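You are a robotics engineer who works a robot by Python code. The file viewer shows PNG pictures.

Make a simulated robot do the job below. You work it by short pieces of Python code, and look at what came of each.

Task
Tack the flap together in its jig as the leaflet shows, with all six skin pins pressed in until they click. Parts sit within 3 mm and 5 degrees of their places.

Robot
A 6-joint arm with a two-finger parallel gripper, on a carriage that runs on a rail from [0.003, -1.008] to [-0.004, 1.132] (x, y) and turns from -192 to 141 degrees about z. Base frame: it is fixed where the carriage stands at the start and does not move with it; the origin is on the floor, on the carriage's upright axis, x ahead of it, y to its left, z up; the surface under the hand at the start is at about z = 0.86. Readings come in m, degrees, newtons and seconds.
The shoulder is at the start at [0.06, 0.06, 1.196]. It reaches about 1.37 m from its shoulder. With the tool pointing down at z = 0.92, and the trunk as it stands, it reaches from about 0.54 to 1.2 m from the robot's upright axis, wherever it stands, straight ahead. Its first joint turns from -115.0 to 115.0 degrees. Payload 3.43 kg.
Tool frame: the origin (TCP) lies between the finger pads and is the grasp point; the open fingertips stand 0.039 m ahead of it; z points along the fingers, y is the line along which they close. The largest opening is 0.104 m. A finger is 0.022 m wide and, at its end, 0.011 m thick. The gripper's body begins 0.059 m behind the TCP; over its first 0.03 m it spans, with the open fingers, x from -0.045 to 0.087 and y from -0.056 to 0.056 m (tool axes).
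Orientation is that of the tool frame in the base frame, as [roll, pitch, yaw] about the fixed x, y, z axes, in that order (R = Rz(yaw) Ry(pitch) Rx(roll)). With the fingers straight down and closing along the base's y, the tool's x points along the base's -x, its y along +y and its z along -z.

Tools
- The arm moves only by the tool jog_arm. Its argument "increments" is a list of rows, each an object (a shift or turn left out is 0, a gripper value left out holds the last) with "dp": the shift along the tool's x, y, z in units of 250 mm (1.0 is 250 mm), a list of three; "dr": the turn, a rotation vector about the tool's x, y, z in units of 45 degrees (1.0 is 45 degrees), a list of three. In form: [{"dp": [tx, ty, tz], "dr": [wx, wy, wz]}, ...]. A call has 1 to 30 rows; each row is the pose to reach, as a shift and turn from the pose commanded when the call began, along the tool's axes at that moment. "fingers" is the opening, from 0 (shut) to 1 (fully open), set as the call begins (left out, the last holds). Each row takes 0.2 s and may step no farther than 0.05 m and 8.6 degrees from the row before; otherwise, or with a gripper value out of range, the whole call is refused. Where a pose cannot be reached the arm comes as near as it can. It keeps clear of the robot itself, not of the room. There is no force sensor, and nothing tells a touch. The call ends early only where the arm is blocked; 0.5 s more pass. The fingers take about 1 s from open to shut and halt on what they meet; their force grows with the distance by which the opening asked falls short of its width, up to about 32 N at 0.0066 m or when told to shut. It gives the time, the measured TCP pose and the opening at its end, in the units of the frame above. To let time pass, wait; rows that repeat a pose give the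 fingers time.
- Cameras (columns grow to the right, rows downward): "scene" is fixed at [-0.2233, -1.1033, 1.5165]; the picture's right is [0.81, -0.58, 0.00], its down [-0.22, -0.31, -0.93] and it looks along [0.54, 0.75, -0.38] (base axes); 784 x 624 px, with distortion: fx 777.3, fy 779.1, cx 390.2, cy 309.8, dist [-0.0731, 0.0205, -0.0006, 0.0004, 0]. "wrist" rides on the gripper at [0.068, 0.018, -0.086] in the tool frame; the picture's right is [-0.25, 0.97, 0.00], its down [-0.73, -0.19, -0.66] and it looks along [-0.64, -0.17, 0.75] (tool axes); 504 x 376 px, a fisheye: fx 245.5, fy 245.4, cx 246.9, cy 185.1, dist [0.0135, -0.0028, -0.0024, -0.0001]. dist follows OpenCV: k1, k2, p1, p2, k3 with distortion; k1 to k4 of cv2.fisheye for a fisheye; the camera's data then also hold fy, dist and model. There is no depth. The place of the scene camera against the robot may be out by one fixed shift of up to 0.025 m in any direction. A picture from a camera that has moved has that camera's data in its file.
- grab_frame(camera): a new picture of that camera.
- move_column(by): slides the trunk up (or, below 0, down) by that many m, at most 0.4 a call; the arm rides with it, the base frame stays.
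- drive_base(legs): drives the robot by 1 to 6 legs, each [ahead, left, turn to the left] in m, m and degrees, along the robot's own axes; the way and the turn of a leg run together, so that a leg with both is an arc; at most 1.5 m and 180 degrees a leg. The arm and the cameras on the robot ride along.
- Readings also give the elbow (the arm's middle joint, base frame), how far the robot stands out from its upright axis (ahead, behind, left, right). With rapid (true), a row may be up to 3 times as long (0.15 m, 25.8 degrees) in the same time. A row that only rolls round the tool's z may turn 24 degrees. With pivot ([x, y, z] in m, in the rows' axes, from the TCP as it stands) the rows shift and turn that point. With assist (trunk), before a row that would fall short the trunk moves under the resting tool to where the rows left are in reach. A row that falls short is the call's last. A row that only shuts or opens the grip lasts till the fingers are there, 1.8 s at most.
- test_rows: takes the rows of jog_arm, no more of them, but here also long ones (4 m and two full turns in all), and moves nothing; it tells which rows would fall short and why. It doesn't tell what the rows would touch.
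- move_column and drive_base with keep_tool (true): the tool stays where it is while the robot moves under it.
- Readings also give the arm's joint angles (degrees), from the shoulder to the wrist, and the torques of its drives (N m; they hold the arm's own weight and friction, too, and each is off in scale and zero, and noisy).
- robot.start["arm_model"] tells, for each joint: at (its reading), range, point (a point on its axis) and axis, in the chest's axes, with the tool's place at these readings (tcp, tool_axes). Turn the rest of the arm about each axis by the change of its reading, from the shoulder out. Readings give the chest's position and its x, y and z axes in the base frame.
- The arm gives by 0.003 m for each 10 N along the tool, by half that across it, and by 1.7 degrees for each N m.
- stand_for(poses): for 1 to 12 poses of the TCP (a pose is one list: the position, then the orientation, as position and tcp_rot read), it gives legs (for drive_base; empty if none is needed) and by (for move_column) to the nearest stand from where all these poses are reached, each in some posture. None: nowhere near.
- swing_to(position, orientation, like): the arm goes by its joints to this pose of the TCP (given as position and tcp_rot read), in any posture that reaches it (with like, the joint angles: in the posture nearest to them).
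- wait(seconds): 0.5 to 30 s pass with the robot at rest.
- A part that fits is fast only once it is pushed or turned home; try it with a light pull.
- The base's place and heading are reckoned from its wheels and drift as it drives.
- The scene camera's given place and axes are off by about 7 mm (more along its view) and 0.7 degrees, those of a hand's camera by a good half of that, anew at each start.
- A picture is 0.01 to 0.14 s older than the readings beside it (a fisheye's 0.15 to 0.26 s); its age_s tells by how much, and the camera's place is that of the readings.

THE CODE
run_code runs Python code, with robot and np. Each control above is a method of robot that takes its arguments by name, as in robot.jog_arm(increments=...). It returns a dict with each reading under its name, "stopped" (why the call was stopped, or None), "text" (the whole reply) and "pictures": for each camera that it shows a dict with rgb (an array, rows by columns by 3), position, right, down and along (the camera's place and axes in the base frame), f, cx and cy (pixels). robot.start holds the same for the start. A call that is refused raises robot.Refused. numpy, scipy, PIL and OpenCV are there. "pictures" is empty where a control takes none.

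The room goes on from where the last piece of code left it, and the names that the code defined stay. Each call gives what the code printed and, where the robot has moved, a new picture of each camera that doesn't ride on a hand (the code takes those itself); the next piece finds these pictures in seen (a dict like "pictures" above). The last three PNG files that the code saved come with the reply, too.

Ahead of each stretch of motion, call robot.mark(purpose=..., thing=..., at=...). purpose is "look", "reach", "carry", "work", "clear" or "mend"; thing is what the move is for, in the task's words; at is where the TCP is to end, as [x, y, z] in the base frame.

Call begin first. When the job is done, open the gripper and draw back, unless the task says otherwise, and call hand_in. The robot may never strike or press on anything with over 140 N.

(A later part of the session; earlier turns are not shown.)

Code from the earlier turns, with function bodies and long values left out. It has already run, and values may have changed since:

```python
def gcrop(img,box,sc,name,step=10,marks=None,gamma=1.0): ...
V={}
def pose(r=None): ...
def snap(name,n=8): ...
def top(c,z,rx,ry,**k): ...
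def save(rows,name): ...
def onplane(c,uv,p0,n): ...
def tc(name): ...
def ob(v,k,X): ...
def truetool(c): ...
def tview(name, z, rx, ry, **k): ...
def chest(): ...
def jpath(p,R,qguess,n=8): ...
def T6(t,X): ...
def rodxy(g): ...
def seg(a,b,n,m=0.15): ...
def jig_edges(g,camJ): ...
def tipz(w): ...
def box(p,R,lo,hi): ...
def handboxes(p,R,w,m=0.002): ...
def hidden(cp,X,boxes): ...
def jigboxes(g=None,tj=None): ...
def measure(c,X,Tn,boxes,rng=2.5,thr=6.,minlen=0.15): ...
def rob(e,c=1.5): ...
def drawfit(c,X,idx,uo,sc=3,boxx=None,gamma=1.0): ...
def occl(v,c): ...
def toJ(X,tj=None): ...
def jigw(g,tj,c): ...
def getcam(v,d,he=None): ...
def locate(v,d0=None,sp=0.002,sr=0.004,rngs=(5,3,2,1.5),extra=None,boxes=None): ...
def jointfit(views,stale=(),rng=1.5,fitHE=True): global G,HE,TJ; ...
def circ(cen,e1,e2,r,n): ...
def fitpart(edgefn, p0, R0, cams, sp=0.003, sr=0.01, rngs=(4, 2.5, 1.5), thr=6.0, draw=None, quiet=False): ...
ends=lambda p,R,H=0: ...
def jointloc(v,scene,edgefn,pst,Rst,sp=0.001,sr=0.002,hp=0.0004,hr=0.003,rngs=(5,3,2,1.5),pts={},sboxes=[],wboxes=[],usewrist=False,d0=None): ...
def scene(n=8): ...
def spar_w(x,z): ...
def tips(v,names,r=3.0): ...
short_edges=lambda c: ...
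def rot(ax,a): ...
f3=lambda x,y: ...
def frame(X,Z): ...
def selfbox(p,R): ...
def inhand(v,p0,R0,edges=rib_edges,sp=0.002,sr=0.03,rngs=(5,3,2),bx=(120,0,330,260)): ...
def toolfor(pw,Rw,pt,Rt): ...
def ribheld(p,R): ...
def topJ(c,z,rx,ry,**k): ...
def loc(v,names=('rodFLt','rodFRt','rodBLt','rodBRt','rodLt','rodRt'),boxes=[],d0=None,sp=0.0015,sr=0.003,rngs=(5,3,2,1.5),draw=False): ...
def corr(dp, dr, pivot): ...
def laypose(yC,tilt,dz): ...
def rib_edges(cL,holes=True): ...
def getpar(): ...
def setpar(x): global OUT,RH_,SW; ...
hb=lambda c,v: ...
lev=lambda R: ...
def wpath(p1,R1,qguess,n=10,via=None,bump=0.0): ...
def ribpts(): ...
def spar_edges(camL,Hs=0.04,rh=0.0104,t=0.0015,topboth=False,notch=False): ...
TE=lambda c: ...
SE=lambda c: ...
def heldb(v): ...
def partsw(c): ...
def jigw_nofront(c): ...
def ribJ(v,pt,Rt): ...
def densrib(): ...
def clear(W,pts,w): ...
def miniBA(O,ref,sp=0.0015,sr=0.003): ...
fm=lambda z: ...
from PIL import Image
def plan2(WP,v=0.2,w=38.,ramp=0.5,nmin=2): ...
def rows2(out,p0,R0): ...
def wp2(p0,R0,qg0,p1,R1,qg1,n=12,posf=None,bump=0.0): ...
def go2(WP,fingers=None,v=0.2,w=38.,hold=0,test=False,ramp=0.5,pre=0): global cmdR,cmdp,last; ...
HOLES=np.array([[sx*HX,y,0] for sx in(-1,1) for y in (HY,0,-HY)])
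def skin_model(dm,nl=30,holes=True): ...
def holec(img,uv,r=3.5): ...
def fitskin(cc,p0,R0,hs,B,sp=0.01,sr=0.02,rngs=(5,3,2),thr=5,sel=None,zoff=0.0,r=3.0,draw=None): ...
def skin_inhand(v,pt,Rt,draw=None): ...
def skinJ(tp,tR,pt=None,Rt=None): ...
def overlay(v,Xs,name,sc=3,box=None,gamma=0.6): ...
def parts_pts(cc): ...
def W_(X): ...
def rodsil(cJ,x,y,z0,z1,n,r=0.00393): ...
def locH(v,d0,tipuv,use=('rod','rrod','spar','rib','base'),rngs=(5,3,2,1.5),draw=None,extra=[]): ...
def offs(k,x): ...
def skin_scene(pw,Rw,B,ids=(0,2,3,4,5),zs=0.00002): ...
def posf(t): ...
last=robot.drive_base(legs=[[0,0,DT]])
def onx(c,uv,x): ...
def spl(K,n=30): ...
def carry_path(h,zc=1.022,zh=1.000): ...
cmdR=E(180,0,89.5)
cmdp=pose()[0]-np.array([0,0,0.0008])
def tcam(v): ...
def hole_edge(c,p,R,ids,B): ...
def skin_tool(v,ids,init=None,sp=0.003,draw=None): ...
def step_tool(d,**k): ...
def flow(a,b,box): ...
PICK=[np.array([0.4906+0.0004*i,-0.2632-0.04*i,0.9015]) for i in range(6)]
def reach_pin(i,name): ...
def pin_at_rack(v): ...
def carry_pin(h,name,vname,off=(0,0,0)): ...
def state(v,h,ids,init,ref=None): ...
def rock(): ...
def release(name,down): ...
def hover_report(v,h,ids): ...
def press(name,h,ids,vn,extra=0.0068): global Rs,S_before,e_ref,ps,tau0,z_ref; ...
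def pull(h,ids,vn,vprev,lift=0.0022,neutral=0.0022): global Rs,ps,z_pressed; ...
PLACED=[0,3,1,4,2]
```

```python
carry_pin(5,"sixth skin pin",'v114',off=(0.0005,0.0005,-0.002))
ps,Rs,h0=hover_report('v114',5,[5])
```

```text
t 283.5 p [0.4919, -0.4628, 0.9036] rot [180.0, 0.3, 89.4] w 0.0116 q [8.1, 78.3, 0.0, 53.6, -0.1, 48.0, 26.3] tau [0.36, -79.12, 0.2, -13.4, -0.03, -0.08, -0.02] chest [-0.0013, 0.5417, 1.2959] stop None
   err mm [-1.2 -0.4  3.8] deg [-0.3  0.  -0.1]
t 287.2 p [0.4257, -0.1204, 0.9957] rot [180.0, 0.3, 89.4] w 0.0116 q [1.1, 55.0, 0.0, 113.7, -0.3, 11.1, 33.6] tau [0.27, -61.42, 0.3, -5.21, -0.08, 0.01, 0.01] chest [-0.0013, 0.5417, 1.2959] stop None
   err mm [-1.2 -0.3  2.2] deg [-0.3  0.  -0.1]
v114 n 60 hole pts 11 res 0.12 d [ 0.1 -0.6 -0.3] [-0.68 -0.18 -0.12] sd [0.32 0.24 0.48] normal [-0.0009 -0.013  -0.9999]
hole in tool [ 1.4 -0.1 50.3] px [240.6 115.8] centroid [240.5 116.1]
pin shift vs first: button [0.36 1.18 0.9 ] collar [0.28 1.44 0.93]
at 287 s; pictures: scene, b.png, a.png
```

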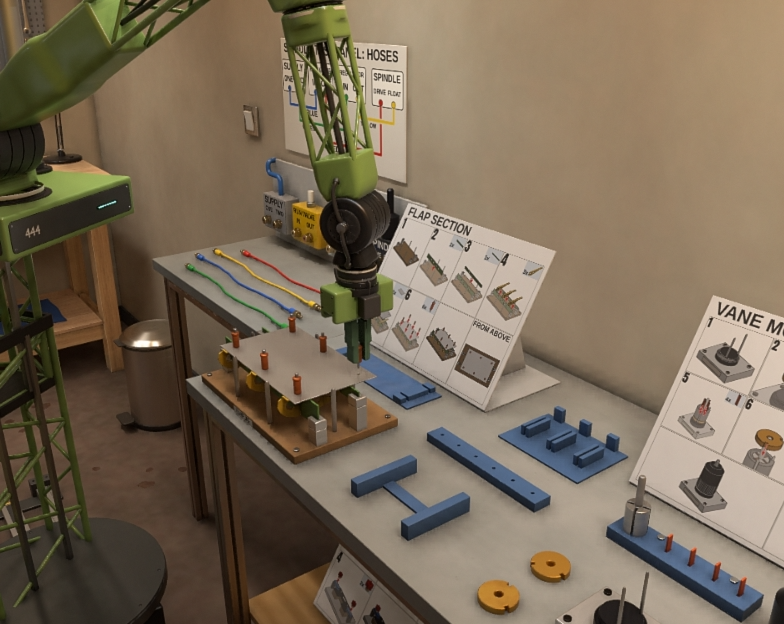

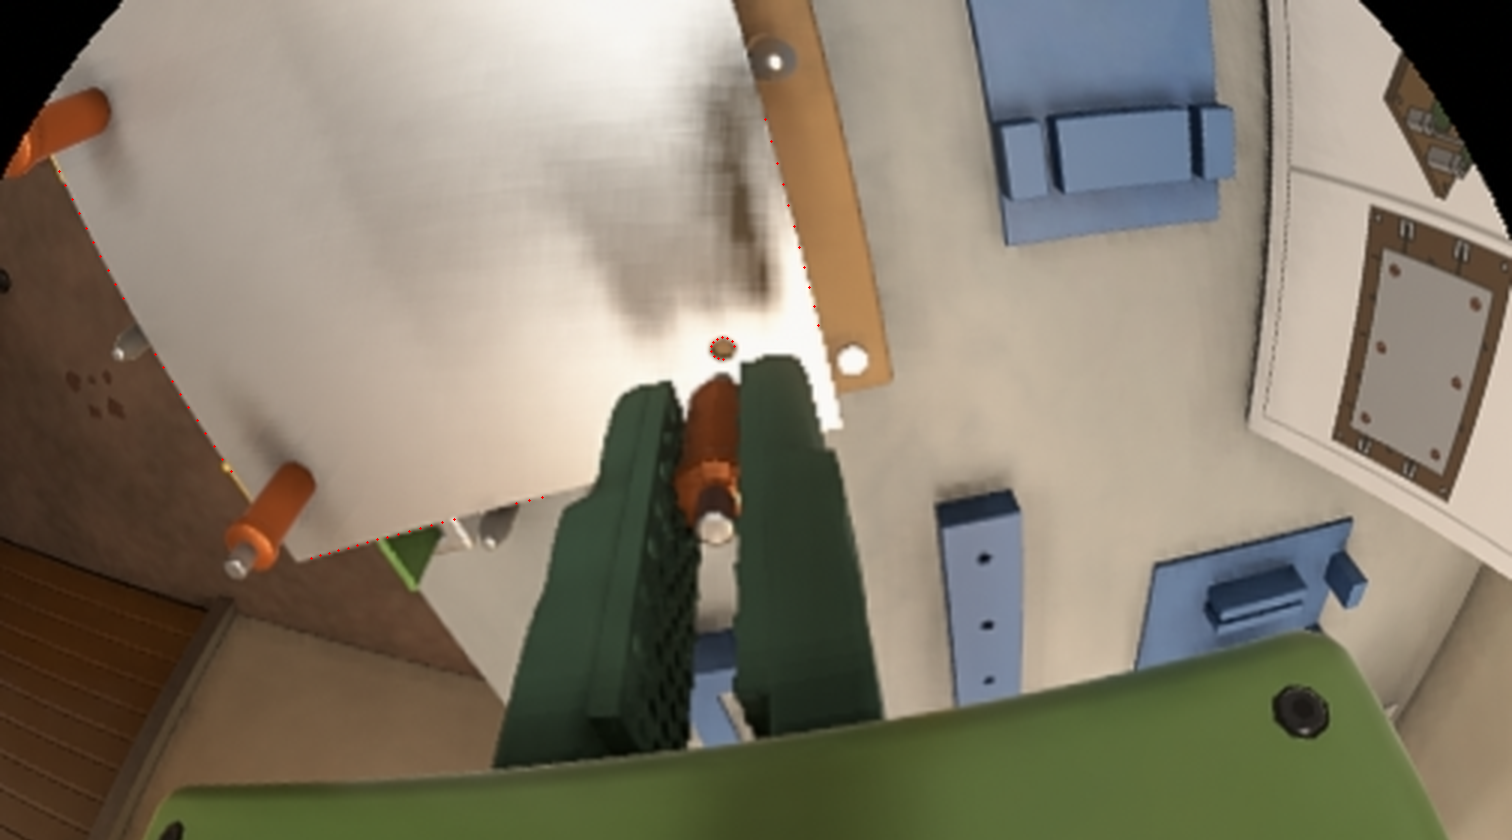

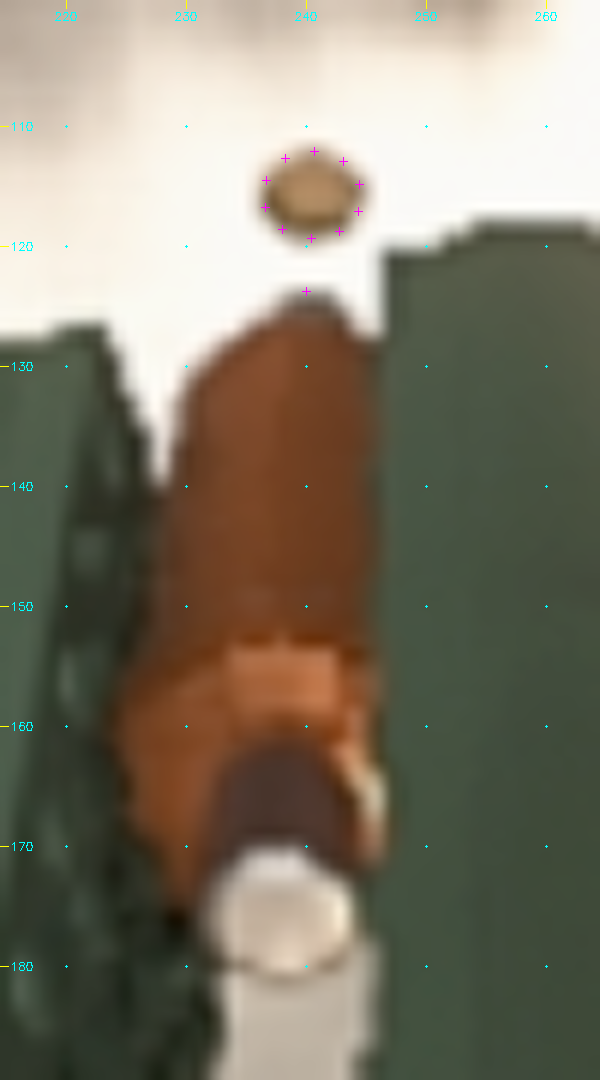

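```python
AX=np.array([0.0007,-0.0005,0.0272])
press("sixth skin pin",5,[2],'v115',extra=0.003) if False else None
z_ref=pose()[0][2]; tau0=np.array(last['joint torques']); S_before=scene()['rgb']
D=h0-AX
robot.mark(purpose="work",thing="sixth skin pin",at=(pose()[0]+cmdR@D).round(4).tolist())
r=go2([(cmdp+cmdR@np.array([D[0],D[1],0.006]),cmdR),(cmdp+cmdR@(D+[0,0,0.003]),cmdR)],v=0.025,hold=3)
snap('v115'); print('expected %.1f travel %.1f'%(D[2]*1000,(z_ref-pose()[0][2])*1000),(np.array(last['joint torques'])-tau0).round(1)[[0,1,3]]); S=rock()
Image.fromarray(np.vstack([S_before[300:420,200:400],S[300:420,200:400]])).resize((1200,1440),Image.LANCZOS).save('a.png')
```

```text
t 289.5 p [0.4256, -0.1202, 0.9724] rot [-179.9, 0.3, 89.5] w 0.0116 q [1.0, 56.9, 0.0, 113.4, -1.4, 9.5, 34.8] tau [-1.27, -56.17, 0.29, -3.25, 0.08, 0.09, 0.0] chest [-0.0016, 0.5419, 1.2959] stop None
   err mm [-1.7 -0.8  5. ] deg [-0.3  0.1 -0. ]
expected 23.1 travel 23.3 [-1.5  5.2  2. ]
  rise px {'fsparR': 0.1, 'fsparL': 1.4, 'noseR': 2.6, 'noseM': 2.2, 'noseL': 2.3, 'pin1': 1.6, 'skinRR': None}
at 290 s; pictures: scene, a.png
```

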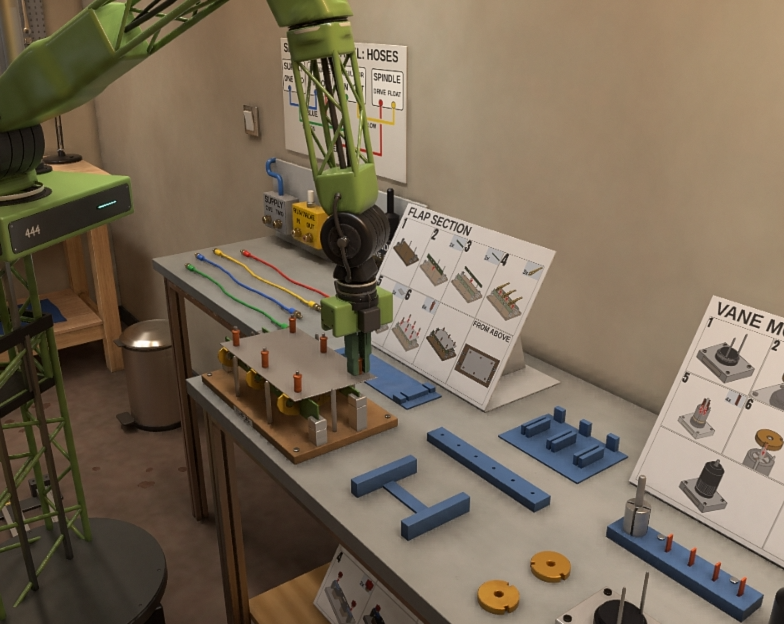

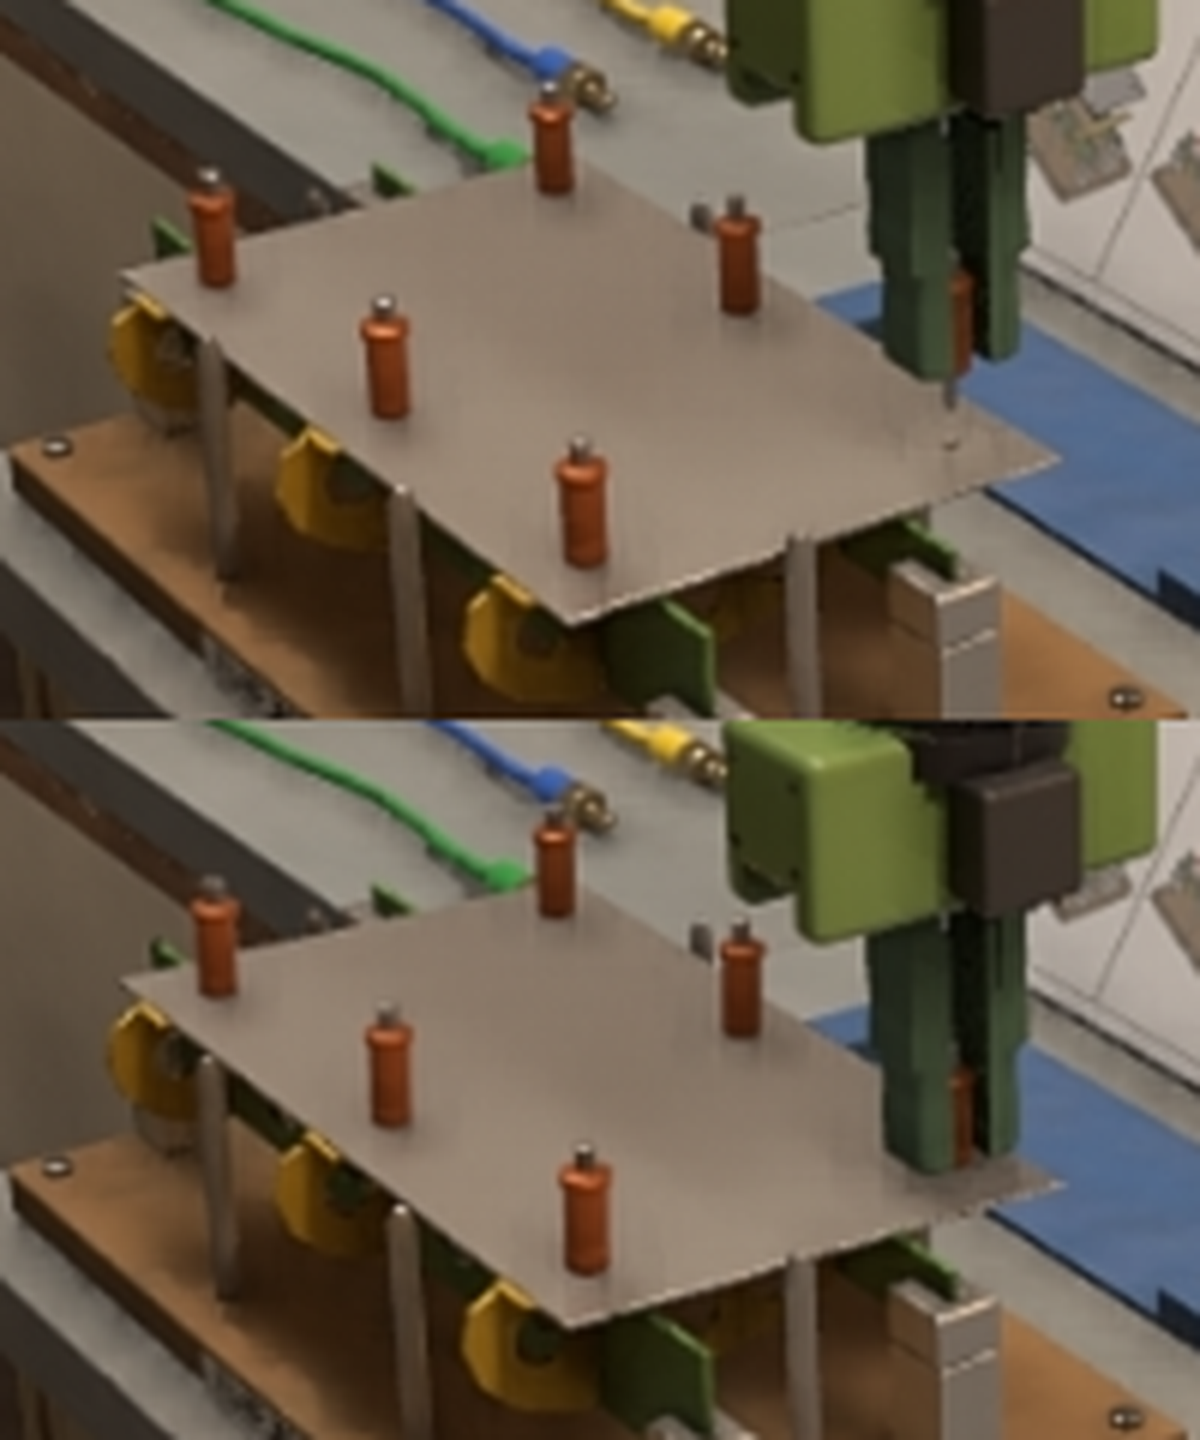

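```python
r=step_tool([0,0,0.0048],v=0.02,hold=3)
v=snap('v116'); print('travel %.1f'%((z_ref-pose()[0][2])*1000),(np.array(last['joint torques'])-tau0).round(1)[[0,1,3]]); S=rock()
for nm,bx in {'front pin':(52,165,100,222),'skin corner':(277,150,295,180),'button':(230,165,245,183)}.items(): print(nm,flow('v115','v116',bx))
Image.fromarray(np.vstack([V['v115']['rgb'][:250,:380],V['v116']['rgb'][:250,:380]])).resize((1140,1500),Image.LANCZOS).save('a.png')
```

```text
t 290.8 p [0.4258, -0.1192, 0.9731] rot [-179.9, 0.3, 89.5] w 0.0116 q [1.0, 57.0, 0.0, 113.3, -1.7, 9.4, 35.1] tau [-1.37, -50.27, 0.35, -2.47, 0.07, 0.16, 0.05] chest [-0.0018, 0.5422, 1.296] stop None
   err mm [-1.5  0.2 10.5] deg [-0.3  0.1 -0. ]
travel 22.6 [-1.6 11.1  2.7]
  rise px {'fsparR': 0.1, 'fsparL': 1.6, 'noseR': 2.8, 'noseM': 2.5, 'noseL': 2.6, 'pin1': 2.0, 'skinRR': None}
front pin [-0.95  1.4   0.99]
skin corner [-0.01  0.29  1.  ]
button [0.02 0.04 1.  ]
at 291 s; pictures: scene, a.png
```

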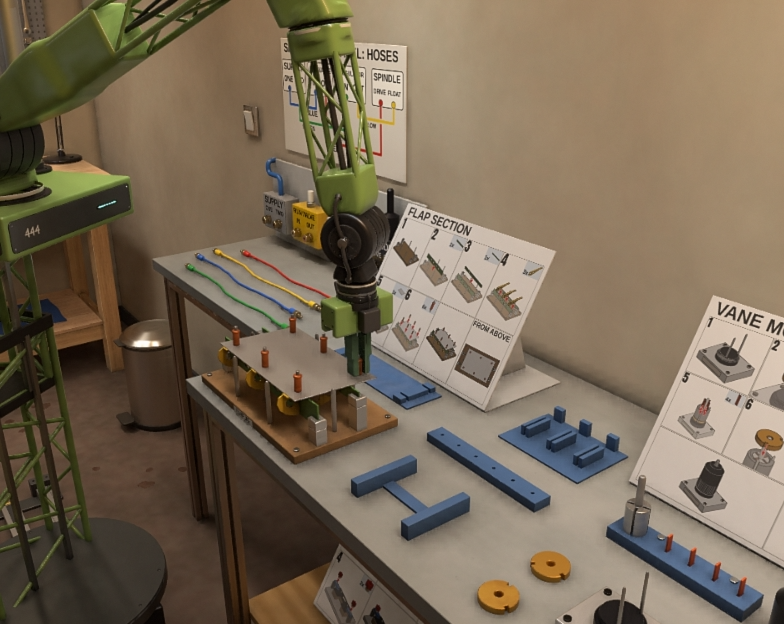

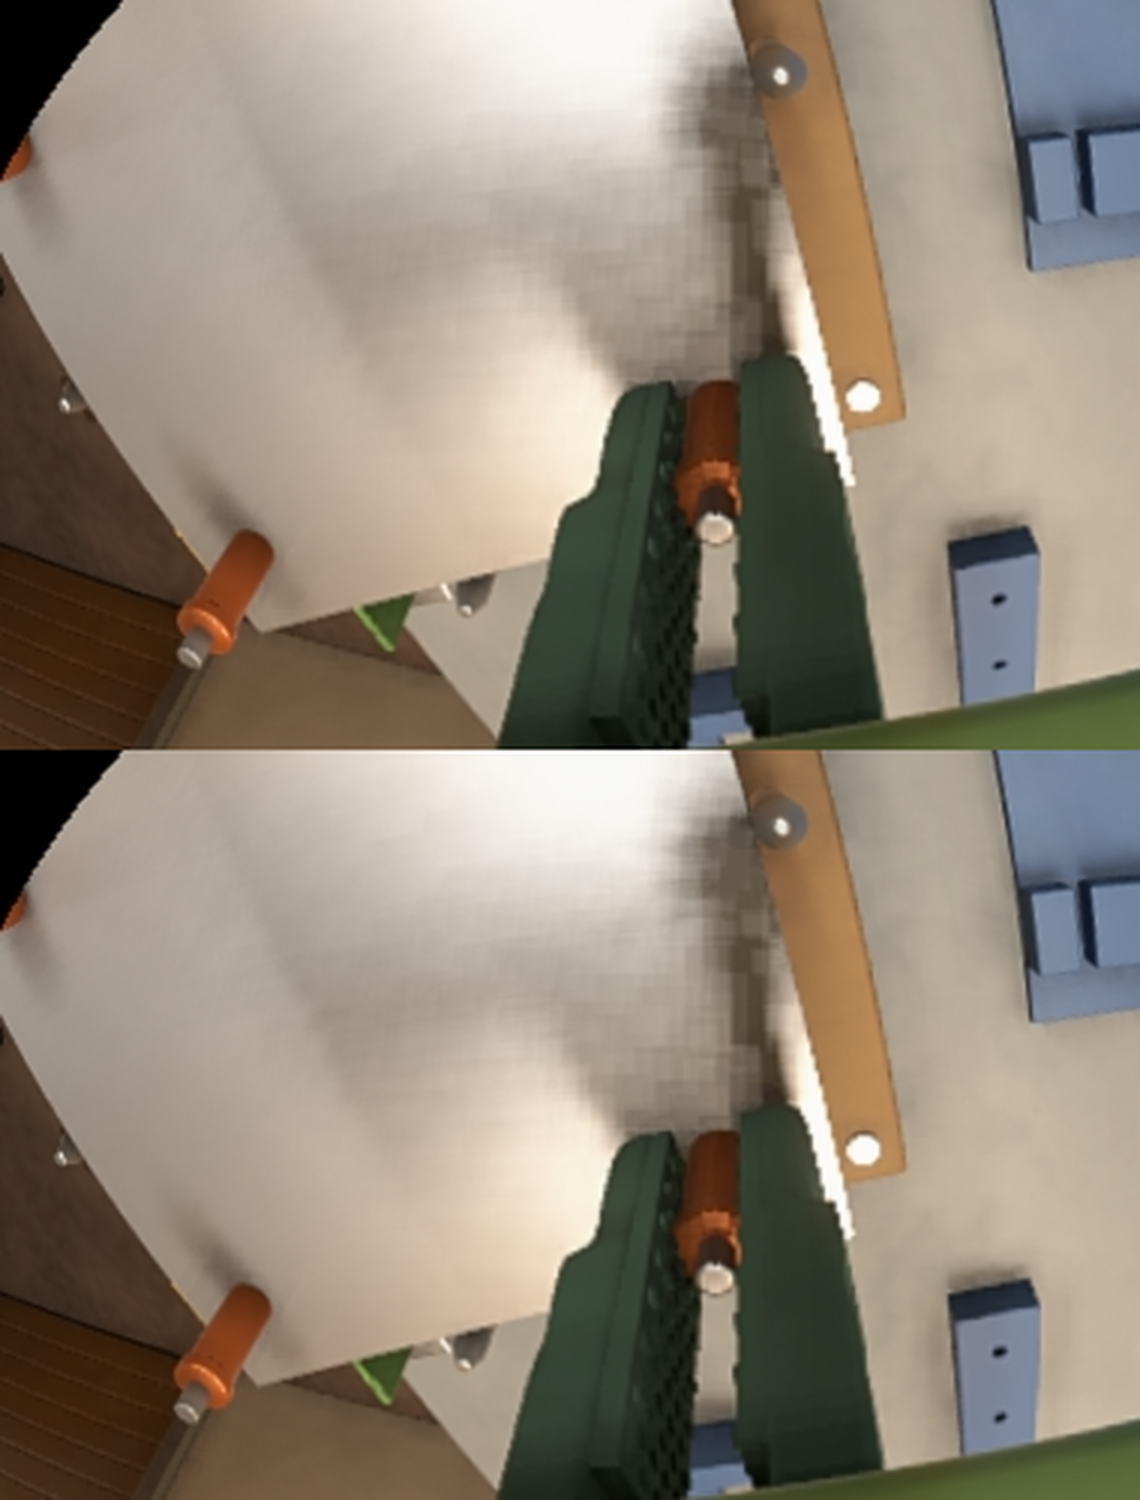

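```python
for nm,bx in {'bolt':(278,120,303,143),'rod':(251,12,272,36),'rack':(312,170,350,230),'front pin':(52,165,100,222),'skin FR corner':(78,198,100,218),'skin RR corner':(276,145,292,168)}.items(): print(nm,flow('v115','v116',bx))
ps14,Rs14=skin_tool('v114',[5])
ct=tcam('v116')
def seat_fit(v,ps14,Rs14,h,tilt,z0):
    R0=rot('x',tilt)@Rs14; p0=np.array([0.0008,-0.0005,z0])-R0@HOLES[h]
    p,R=skin_tool(v,[h],init=(p0,R0),draw='b.png'); hh=p+R@HOLES[h]; print('   hole',(hh*1000).round(2)); return p,R
for v_ in ('v115','v116'):
    seat_fit(v_,ps14,Rs14,5,2.2,0.028)
```

```text
bolt [0.12 1.02 0.99]
rod [0.22 0.22 1.  ]
rack [0.22 0.78 0.99]
front pin [-0.95  1.4   0.99]
skin FR corner [-0.82  1.27  0.99]
skin RR corner [-0.04  0.24  0.99]
v114 n 60 hole pts 11 res 0.12 d [ 0.1 -0.6 -0.3] [-0.68 -0.18 -0.12] sd [0.32 0.24 0.48] normal [-0.0009 -0.013  -0.9999]
v115 n 42 hole pts 0 res 0.08 d [-0.4  0.   1.2] [ 0.44 -0.11 -0.19] sd [0.67 0.56 0.54] normal [ 0.0012  0.0331 -0.9995]
   hole [ 0.57 -0.11 29.42]
v116 n 41 hole pts 0 res 0.1 d [-0.  -0.2 -0.2] [ 0.56 -0.15 -0.3 ] sd [0.65 0.53 0.55] normal [ 0.0019  0.0352 -0.9994]
   hole [ 1.08 -0.14 28.14]
at 291 s; pictures: b.png
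```

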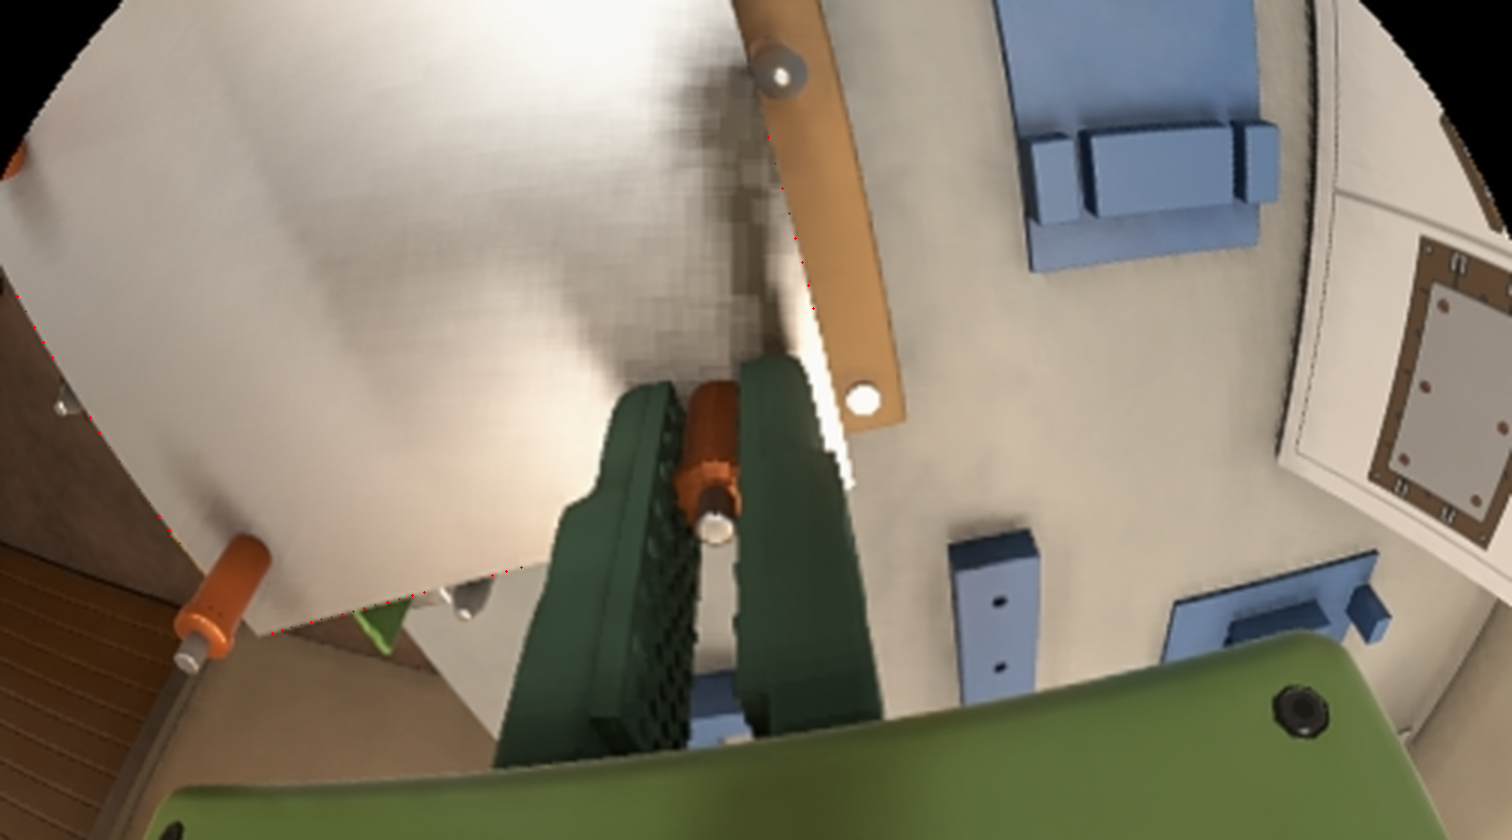

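```python
PL=PLACED; PLACED=[0]
p95,R95=skin_tool('v95',[3])
for v_ in ('v96','v97','v98'): seat_fit(v_,p95,R95,3,2.0,0.029)
PLACED=PL
r=step_tool([0,0,0.003],v=0.02,hold=3)
v=snap('v117'); print('travel %.1f'%((z_ref-pose()[0][2])*1000),(np.array(last['joint torques'])-tau0).round(1)[[0,1,3]]); S=rock()
for nm,bx in {'bolt':(278,120,303,143),'front pin':(52,165,100,222),'skin FR corner':(78,198,100,218),'skin RR corner':(276,145,292,168),'button':(230,165,245,183)}.items(): print(nm,flow('v116','v117',bx))
_=seat_fit('v117',ps14,Rs14,5,2.4,0.028)
```

```text
v95 n 69 hole pts 10 res 0.14 d [ 0.4 -0.6 -0.4] [-0.02 -0.07 -0.21] sd [0.16 0.28 0.63] normal [-0.0013 -0.0037 -1.    ]
v96 n 49 hole pts 0 res 0.14 d [0.3 0.5 0.9] [-0.16  0.1   0.09] sd [0.32 0.52 1.34] normal [-0.0031  0.0284 -0.9996]
   hole [ 1.01  0.17 29.5 ]
v97 n 47 hole pts 0 res 0.14 d [ 0.3  0.5 -1. ] [0.07 0.07 0.1 ] sd [0.33 0.54 1.33] normal [-0.0025  0.0324 -0.9995]
   hole [ 0.98  0.19 27.97]
v98 n 48 hole pts 0 res 0.13 d [ 0.3  0.5 -1.2] [0.13 0.03 0.09] sd [0.33 0.53 1.35] normal [-0.0018  0.0335 -0.9994]
   hole [ 1.01  0.2  27.84]
t 291.9 p [0.4258, -0.1192, 0.9727] rot [-179.9, 0.3, 89.5] w 0.0116 q [1.0, 57.1, 0.0, 113.3, -1.7, 9.5, 35.1] tau [-0.97, -45.22, 0.29, -1.05, 0.01, 0.02, 0.03] chest [-0.0022, 0.5425, 1.2953] stop None
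   err mm [-1.5  0.2 13.1] deg [-0.3  0.1 -0. ]
travel 23.0 [-1.2 16.2  4.2]
  rise px {'fsparR': 0.1, 'fsparL': 1.6, 'noseR': 2.8, 'noseM': 2.5, 'noseL': 2.6, 'pin1': 2.1, 'skinRR': None}
bolt [-0.05  0.15  1.  ]
front pin [-0.26  0.45  1.  ]
skin FR corner [-0.21  0.4   1.  ]
skin RR corner [-0.01  0.17  0.99]
button [0.1  0.46 0.98]
v117 n 41 hole pts 0 res 0.02 d [-0.1 -0.1 -0.4] [ 0.34 -0.14 -0.24] sd [0.63 0.52 0.53] normal [ 0.0016  0.0349 -0.9994]
   hole [ 0.97 -0.15 27.65]
at 292 s; pictures: scene, b.png
```

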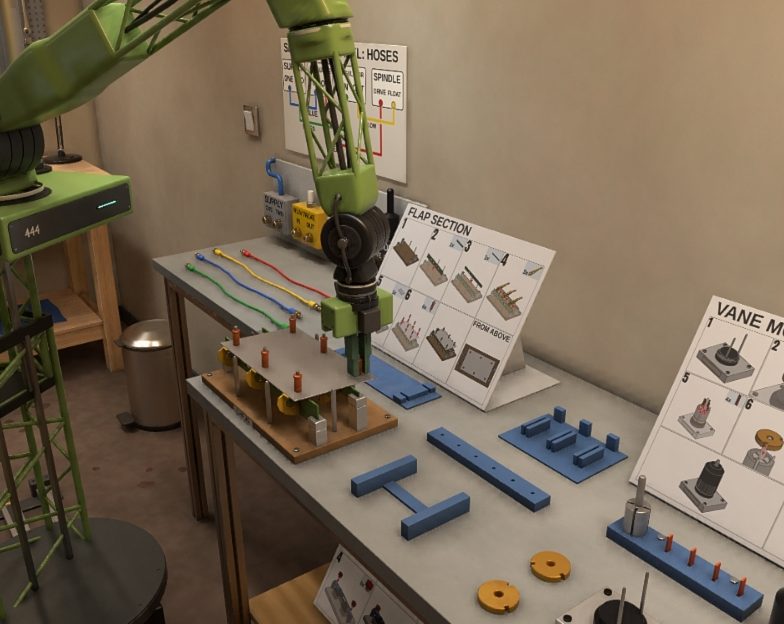

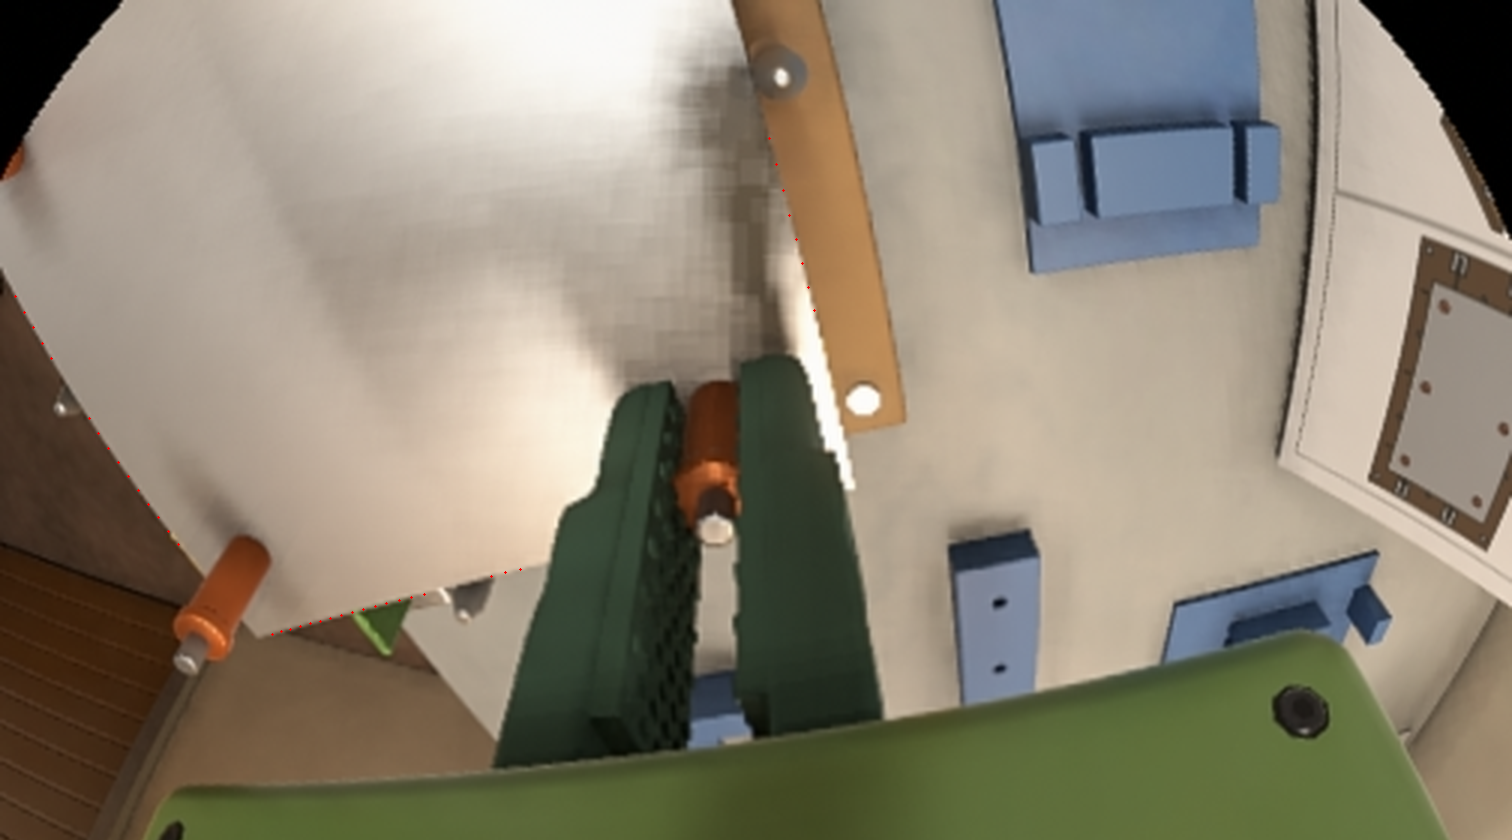

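```python
z_pressed=pose()[0][2]
r=step_tool([0,0,-0.0138],v=0.03,hold=3)
snap('v118'); print('hand rose %.1f'%((pose()[0][2]-z_pressed)*1000)); S=rock()
print('rear middle pin in scene',flow(S_before,S,(316,337,328,354)),'skin RR',flow(S_before,S,(370,373,380,381)))
_=seat_fit('v118',ps14,Rs14,5,-0.5,0.028)
```

```text
t 293.6 p [0.4248, -0.1193, 0.9761] rot [-179.9, 0.2, 89.5] w 0.0116 q [1.1, 56.7, 0.0, 113.4, -0.9, 9.7, 34.3] tau [-0.81, -64.15, 0.09, -5.94, 0.06, -0.28, -0.02] chest [-0.0015, 0.541, 1.2961] stop None
   err mm [-2.5  0.1  2.7] deg [-0.2  0.1 -0. ]
hand rose 3.4
  rise px {'fsparR': -0.0, 'fsparL': -0.1, 'noseR': -0.5, 'noseM': -0.3, 'noseL': -0.5, 'pin1': -0.2, 'skinRR': None}
rear middle pin in scene [-0.42 -0.72  0.98] skin RR [ 1.55 -8.5   0.52]
v118 n 45 hole pts 0 res 0.1 d [-0.7  0.   0.6] [ 0.05 -0.01 -0.  ] sd [0.55 0.32 0.52] normal [-0.0007 -0.0209 -0.9998]
   hole [ 0.11 -0.49 28.64]
at 294 s; pictures: scene, b.png
```

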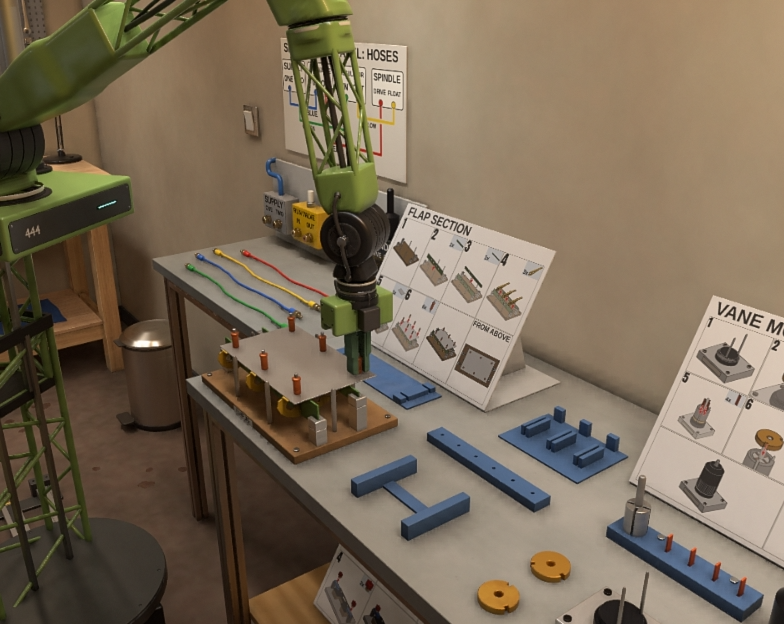

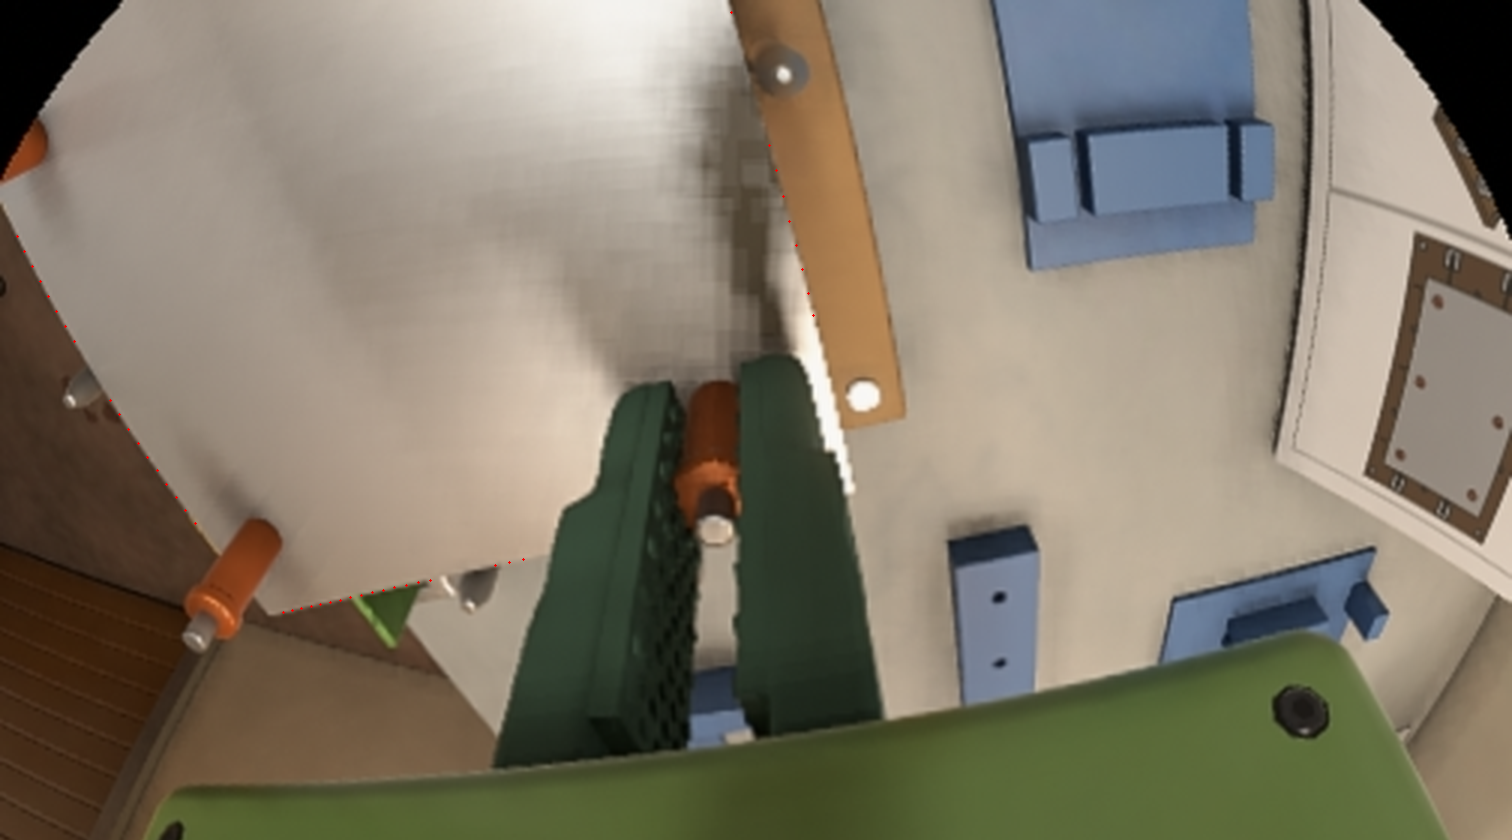

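```python
r=step_tool([0,0,0.0018],v=0.02)
pu=cmdp+np.array([-0.03,0.0,0.14])
robot.mark(purpose="clear",thing="sixth skin pin",at=pu.round(4).tolist())
r=go2([(cmdp+[0,0,0.045],cmdR),(cmdp+[-0.008,0,0.09],cmdR),(pu,cmdR)],fingers=0.24,v=0.13,pre=2,hold=3)
PLACED=[0,1,2,3,4,5]
v=snap('v119'); S=rock()
gcrop(scene()['rgb'],(195,295,405,465),7,'b.png',step=10)
Image.fromarray(V['v119']['rgb']).resize((1512,1128),Image.LANCZOS).save('a.png')
```

```text
t 294.3 p [0.4258, -0.1178, 0.9738] rot [-179.9, 0.2, 89.6] w 0.0116 q [1.0, 56.9, 0.0, 113.4, -1.0, 9.6, 34.4] tau [0.12, -63.78, 0.27, -4.91, -0.67, 0.01, 0.35] chest [-0.0015, 0.5411, 1.2961] stop None
   err mm [-1.5  1.6  2.2] deg [-0.2  0.1  0.1]
t 297.5 p [0.396, -0.1186, 1.114] rot [180.0, 0.2, 89.6] w 0.0241 q [3.1, 45.1, 0.0, 116.4, -0.3, 18.4, 31.7] tau [0.45, -56.6, 0.13, -7.39, -0.05, -0.04, 0.03] chest [-0.0015, 0.5411, 1.2961] stop None
   err mm [-1.3  0.8  2.4] deg [-0.2  0.   0.1]
  rise px {'fsparR': 0.1, 'fsparL': -0.0, 'noseR': -0.2, 'noseM': -0.0, 'noseL': -0.0, 'pin1': -0.1, 'skinRR': 0.3}
at 298 s; pictures: scene, b.png, a.png
```

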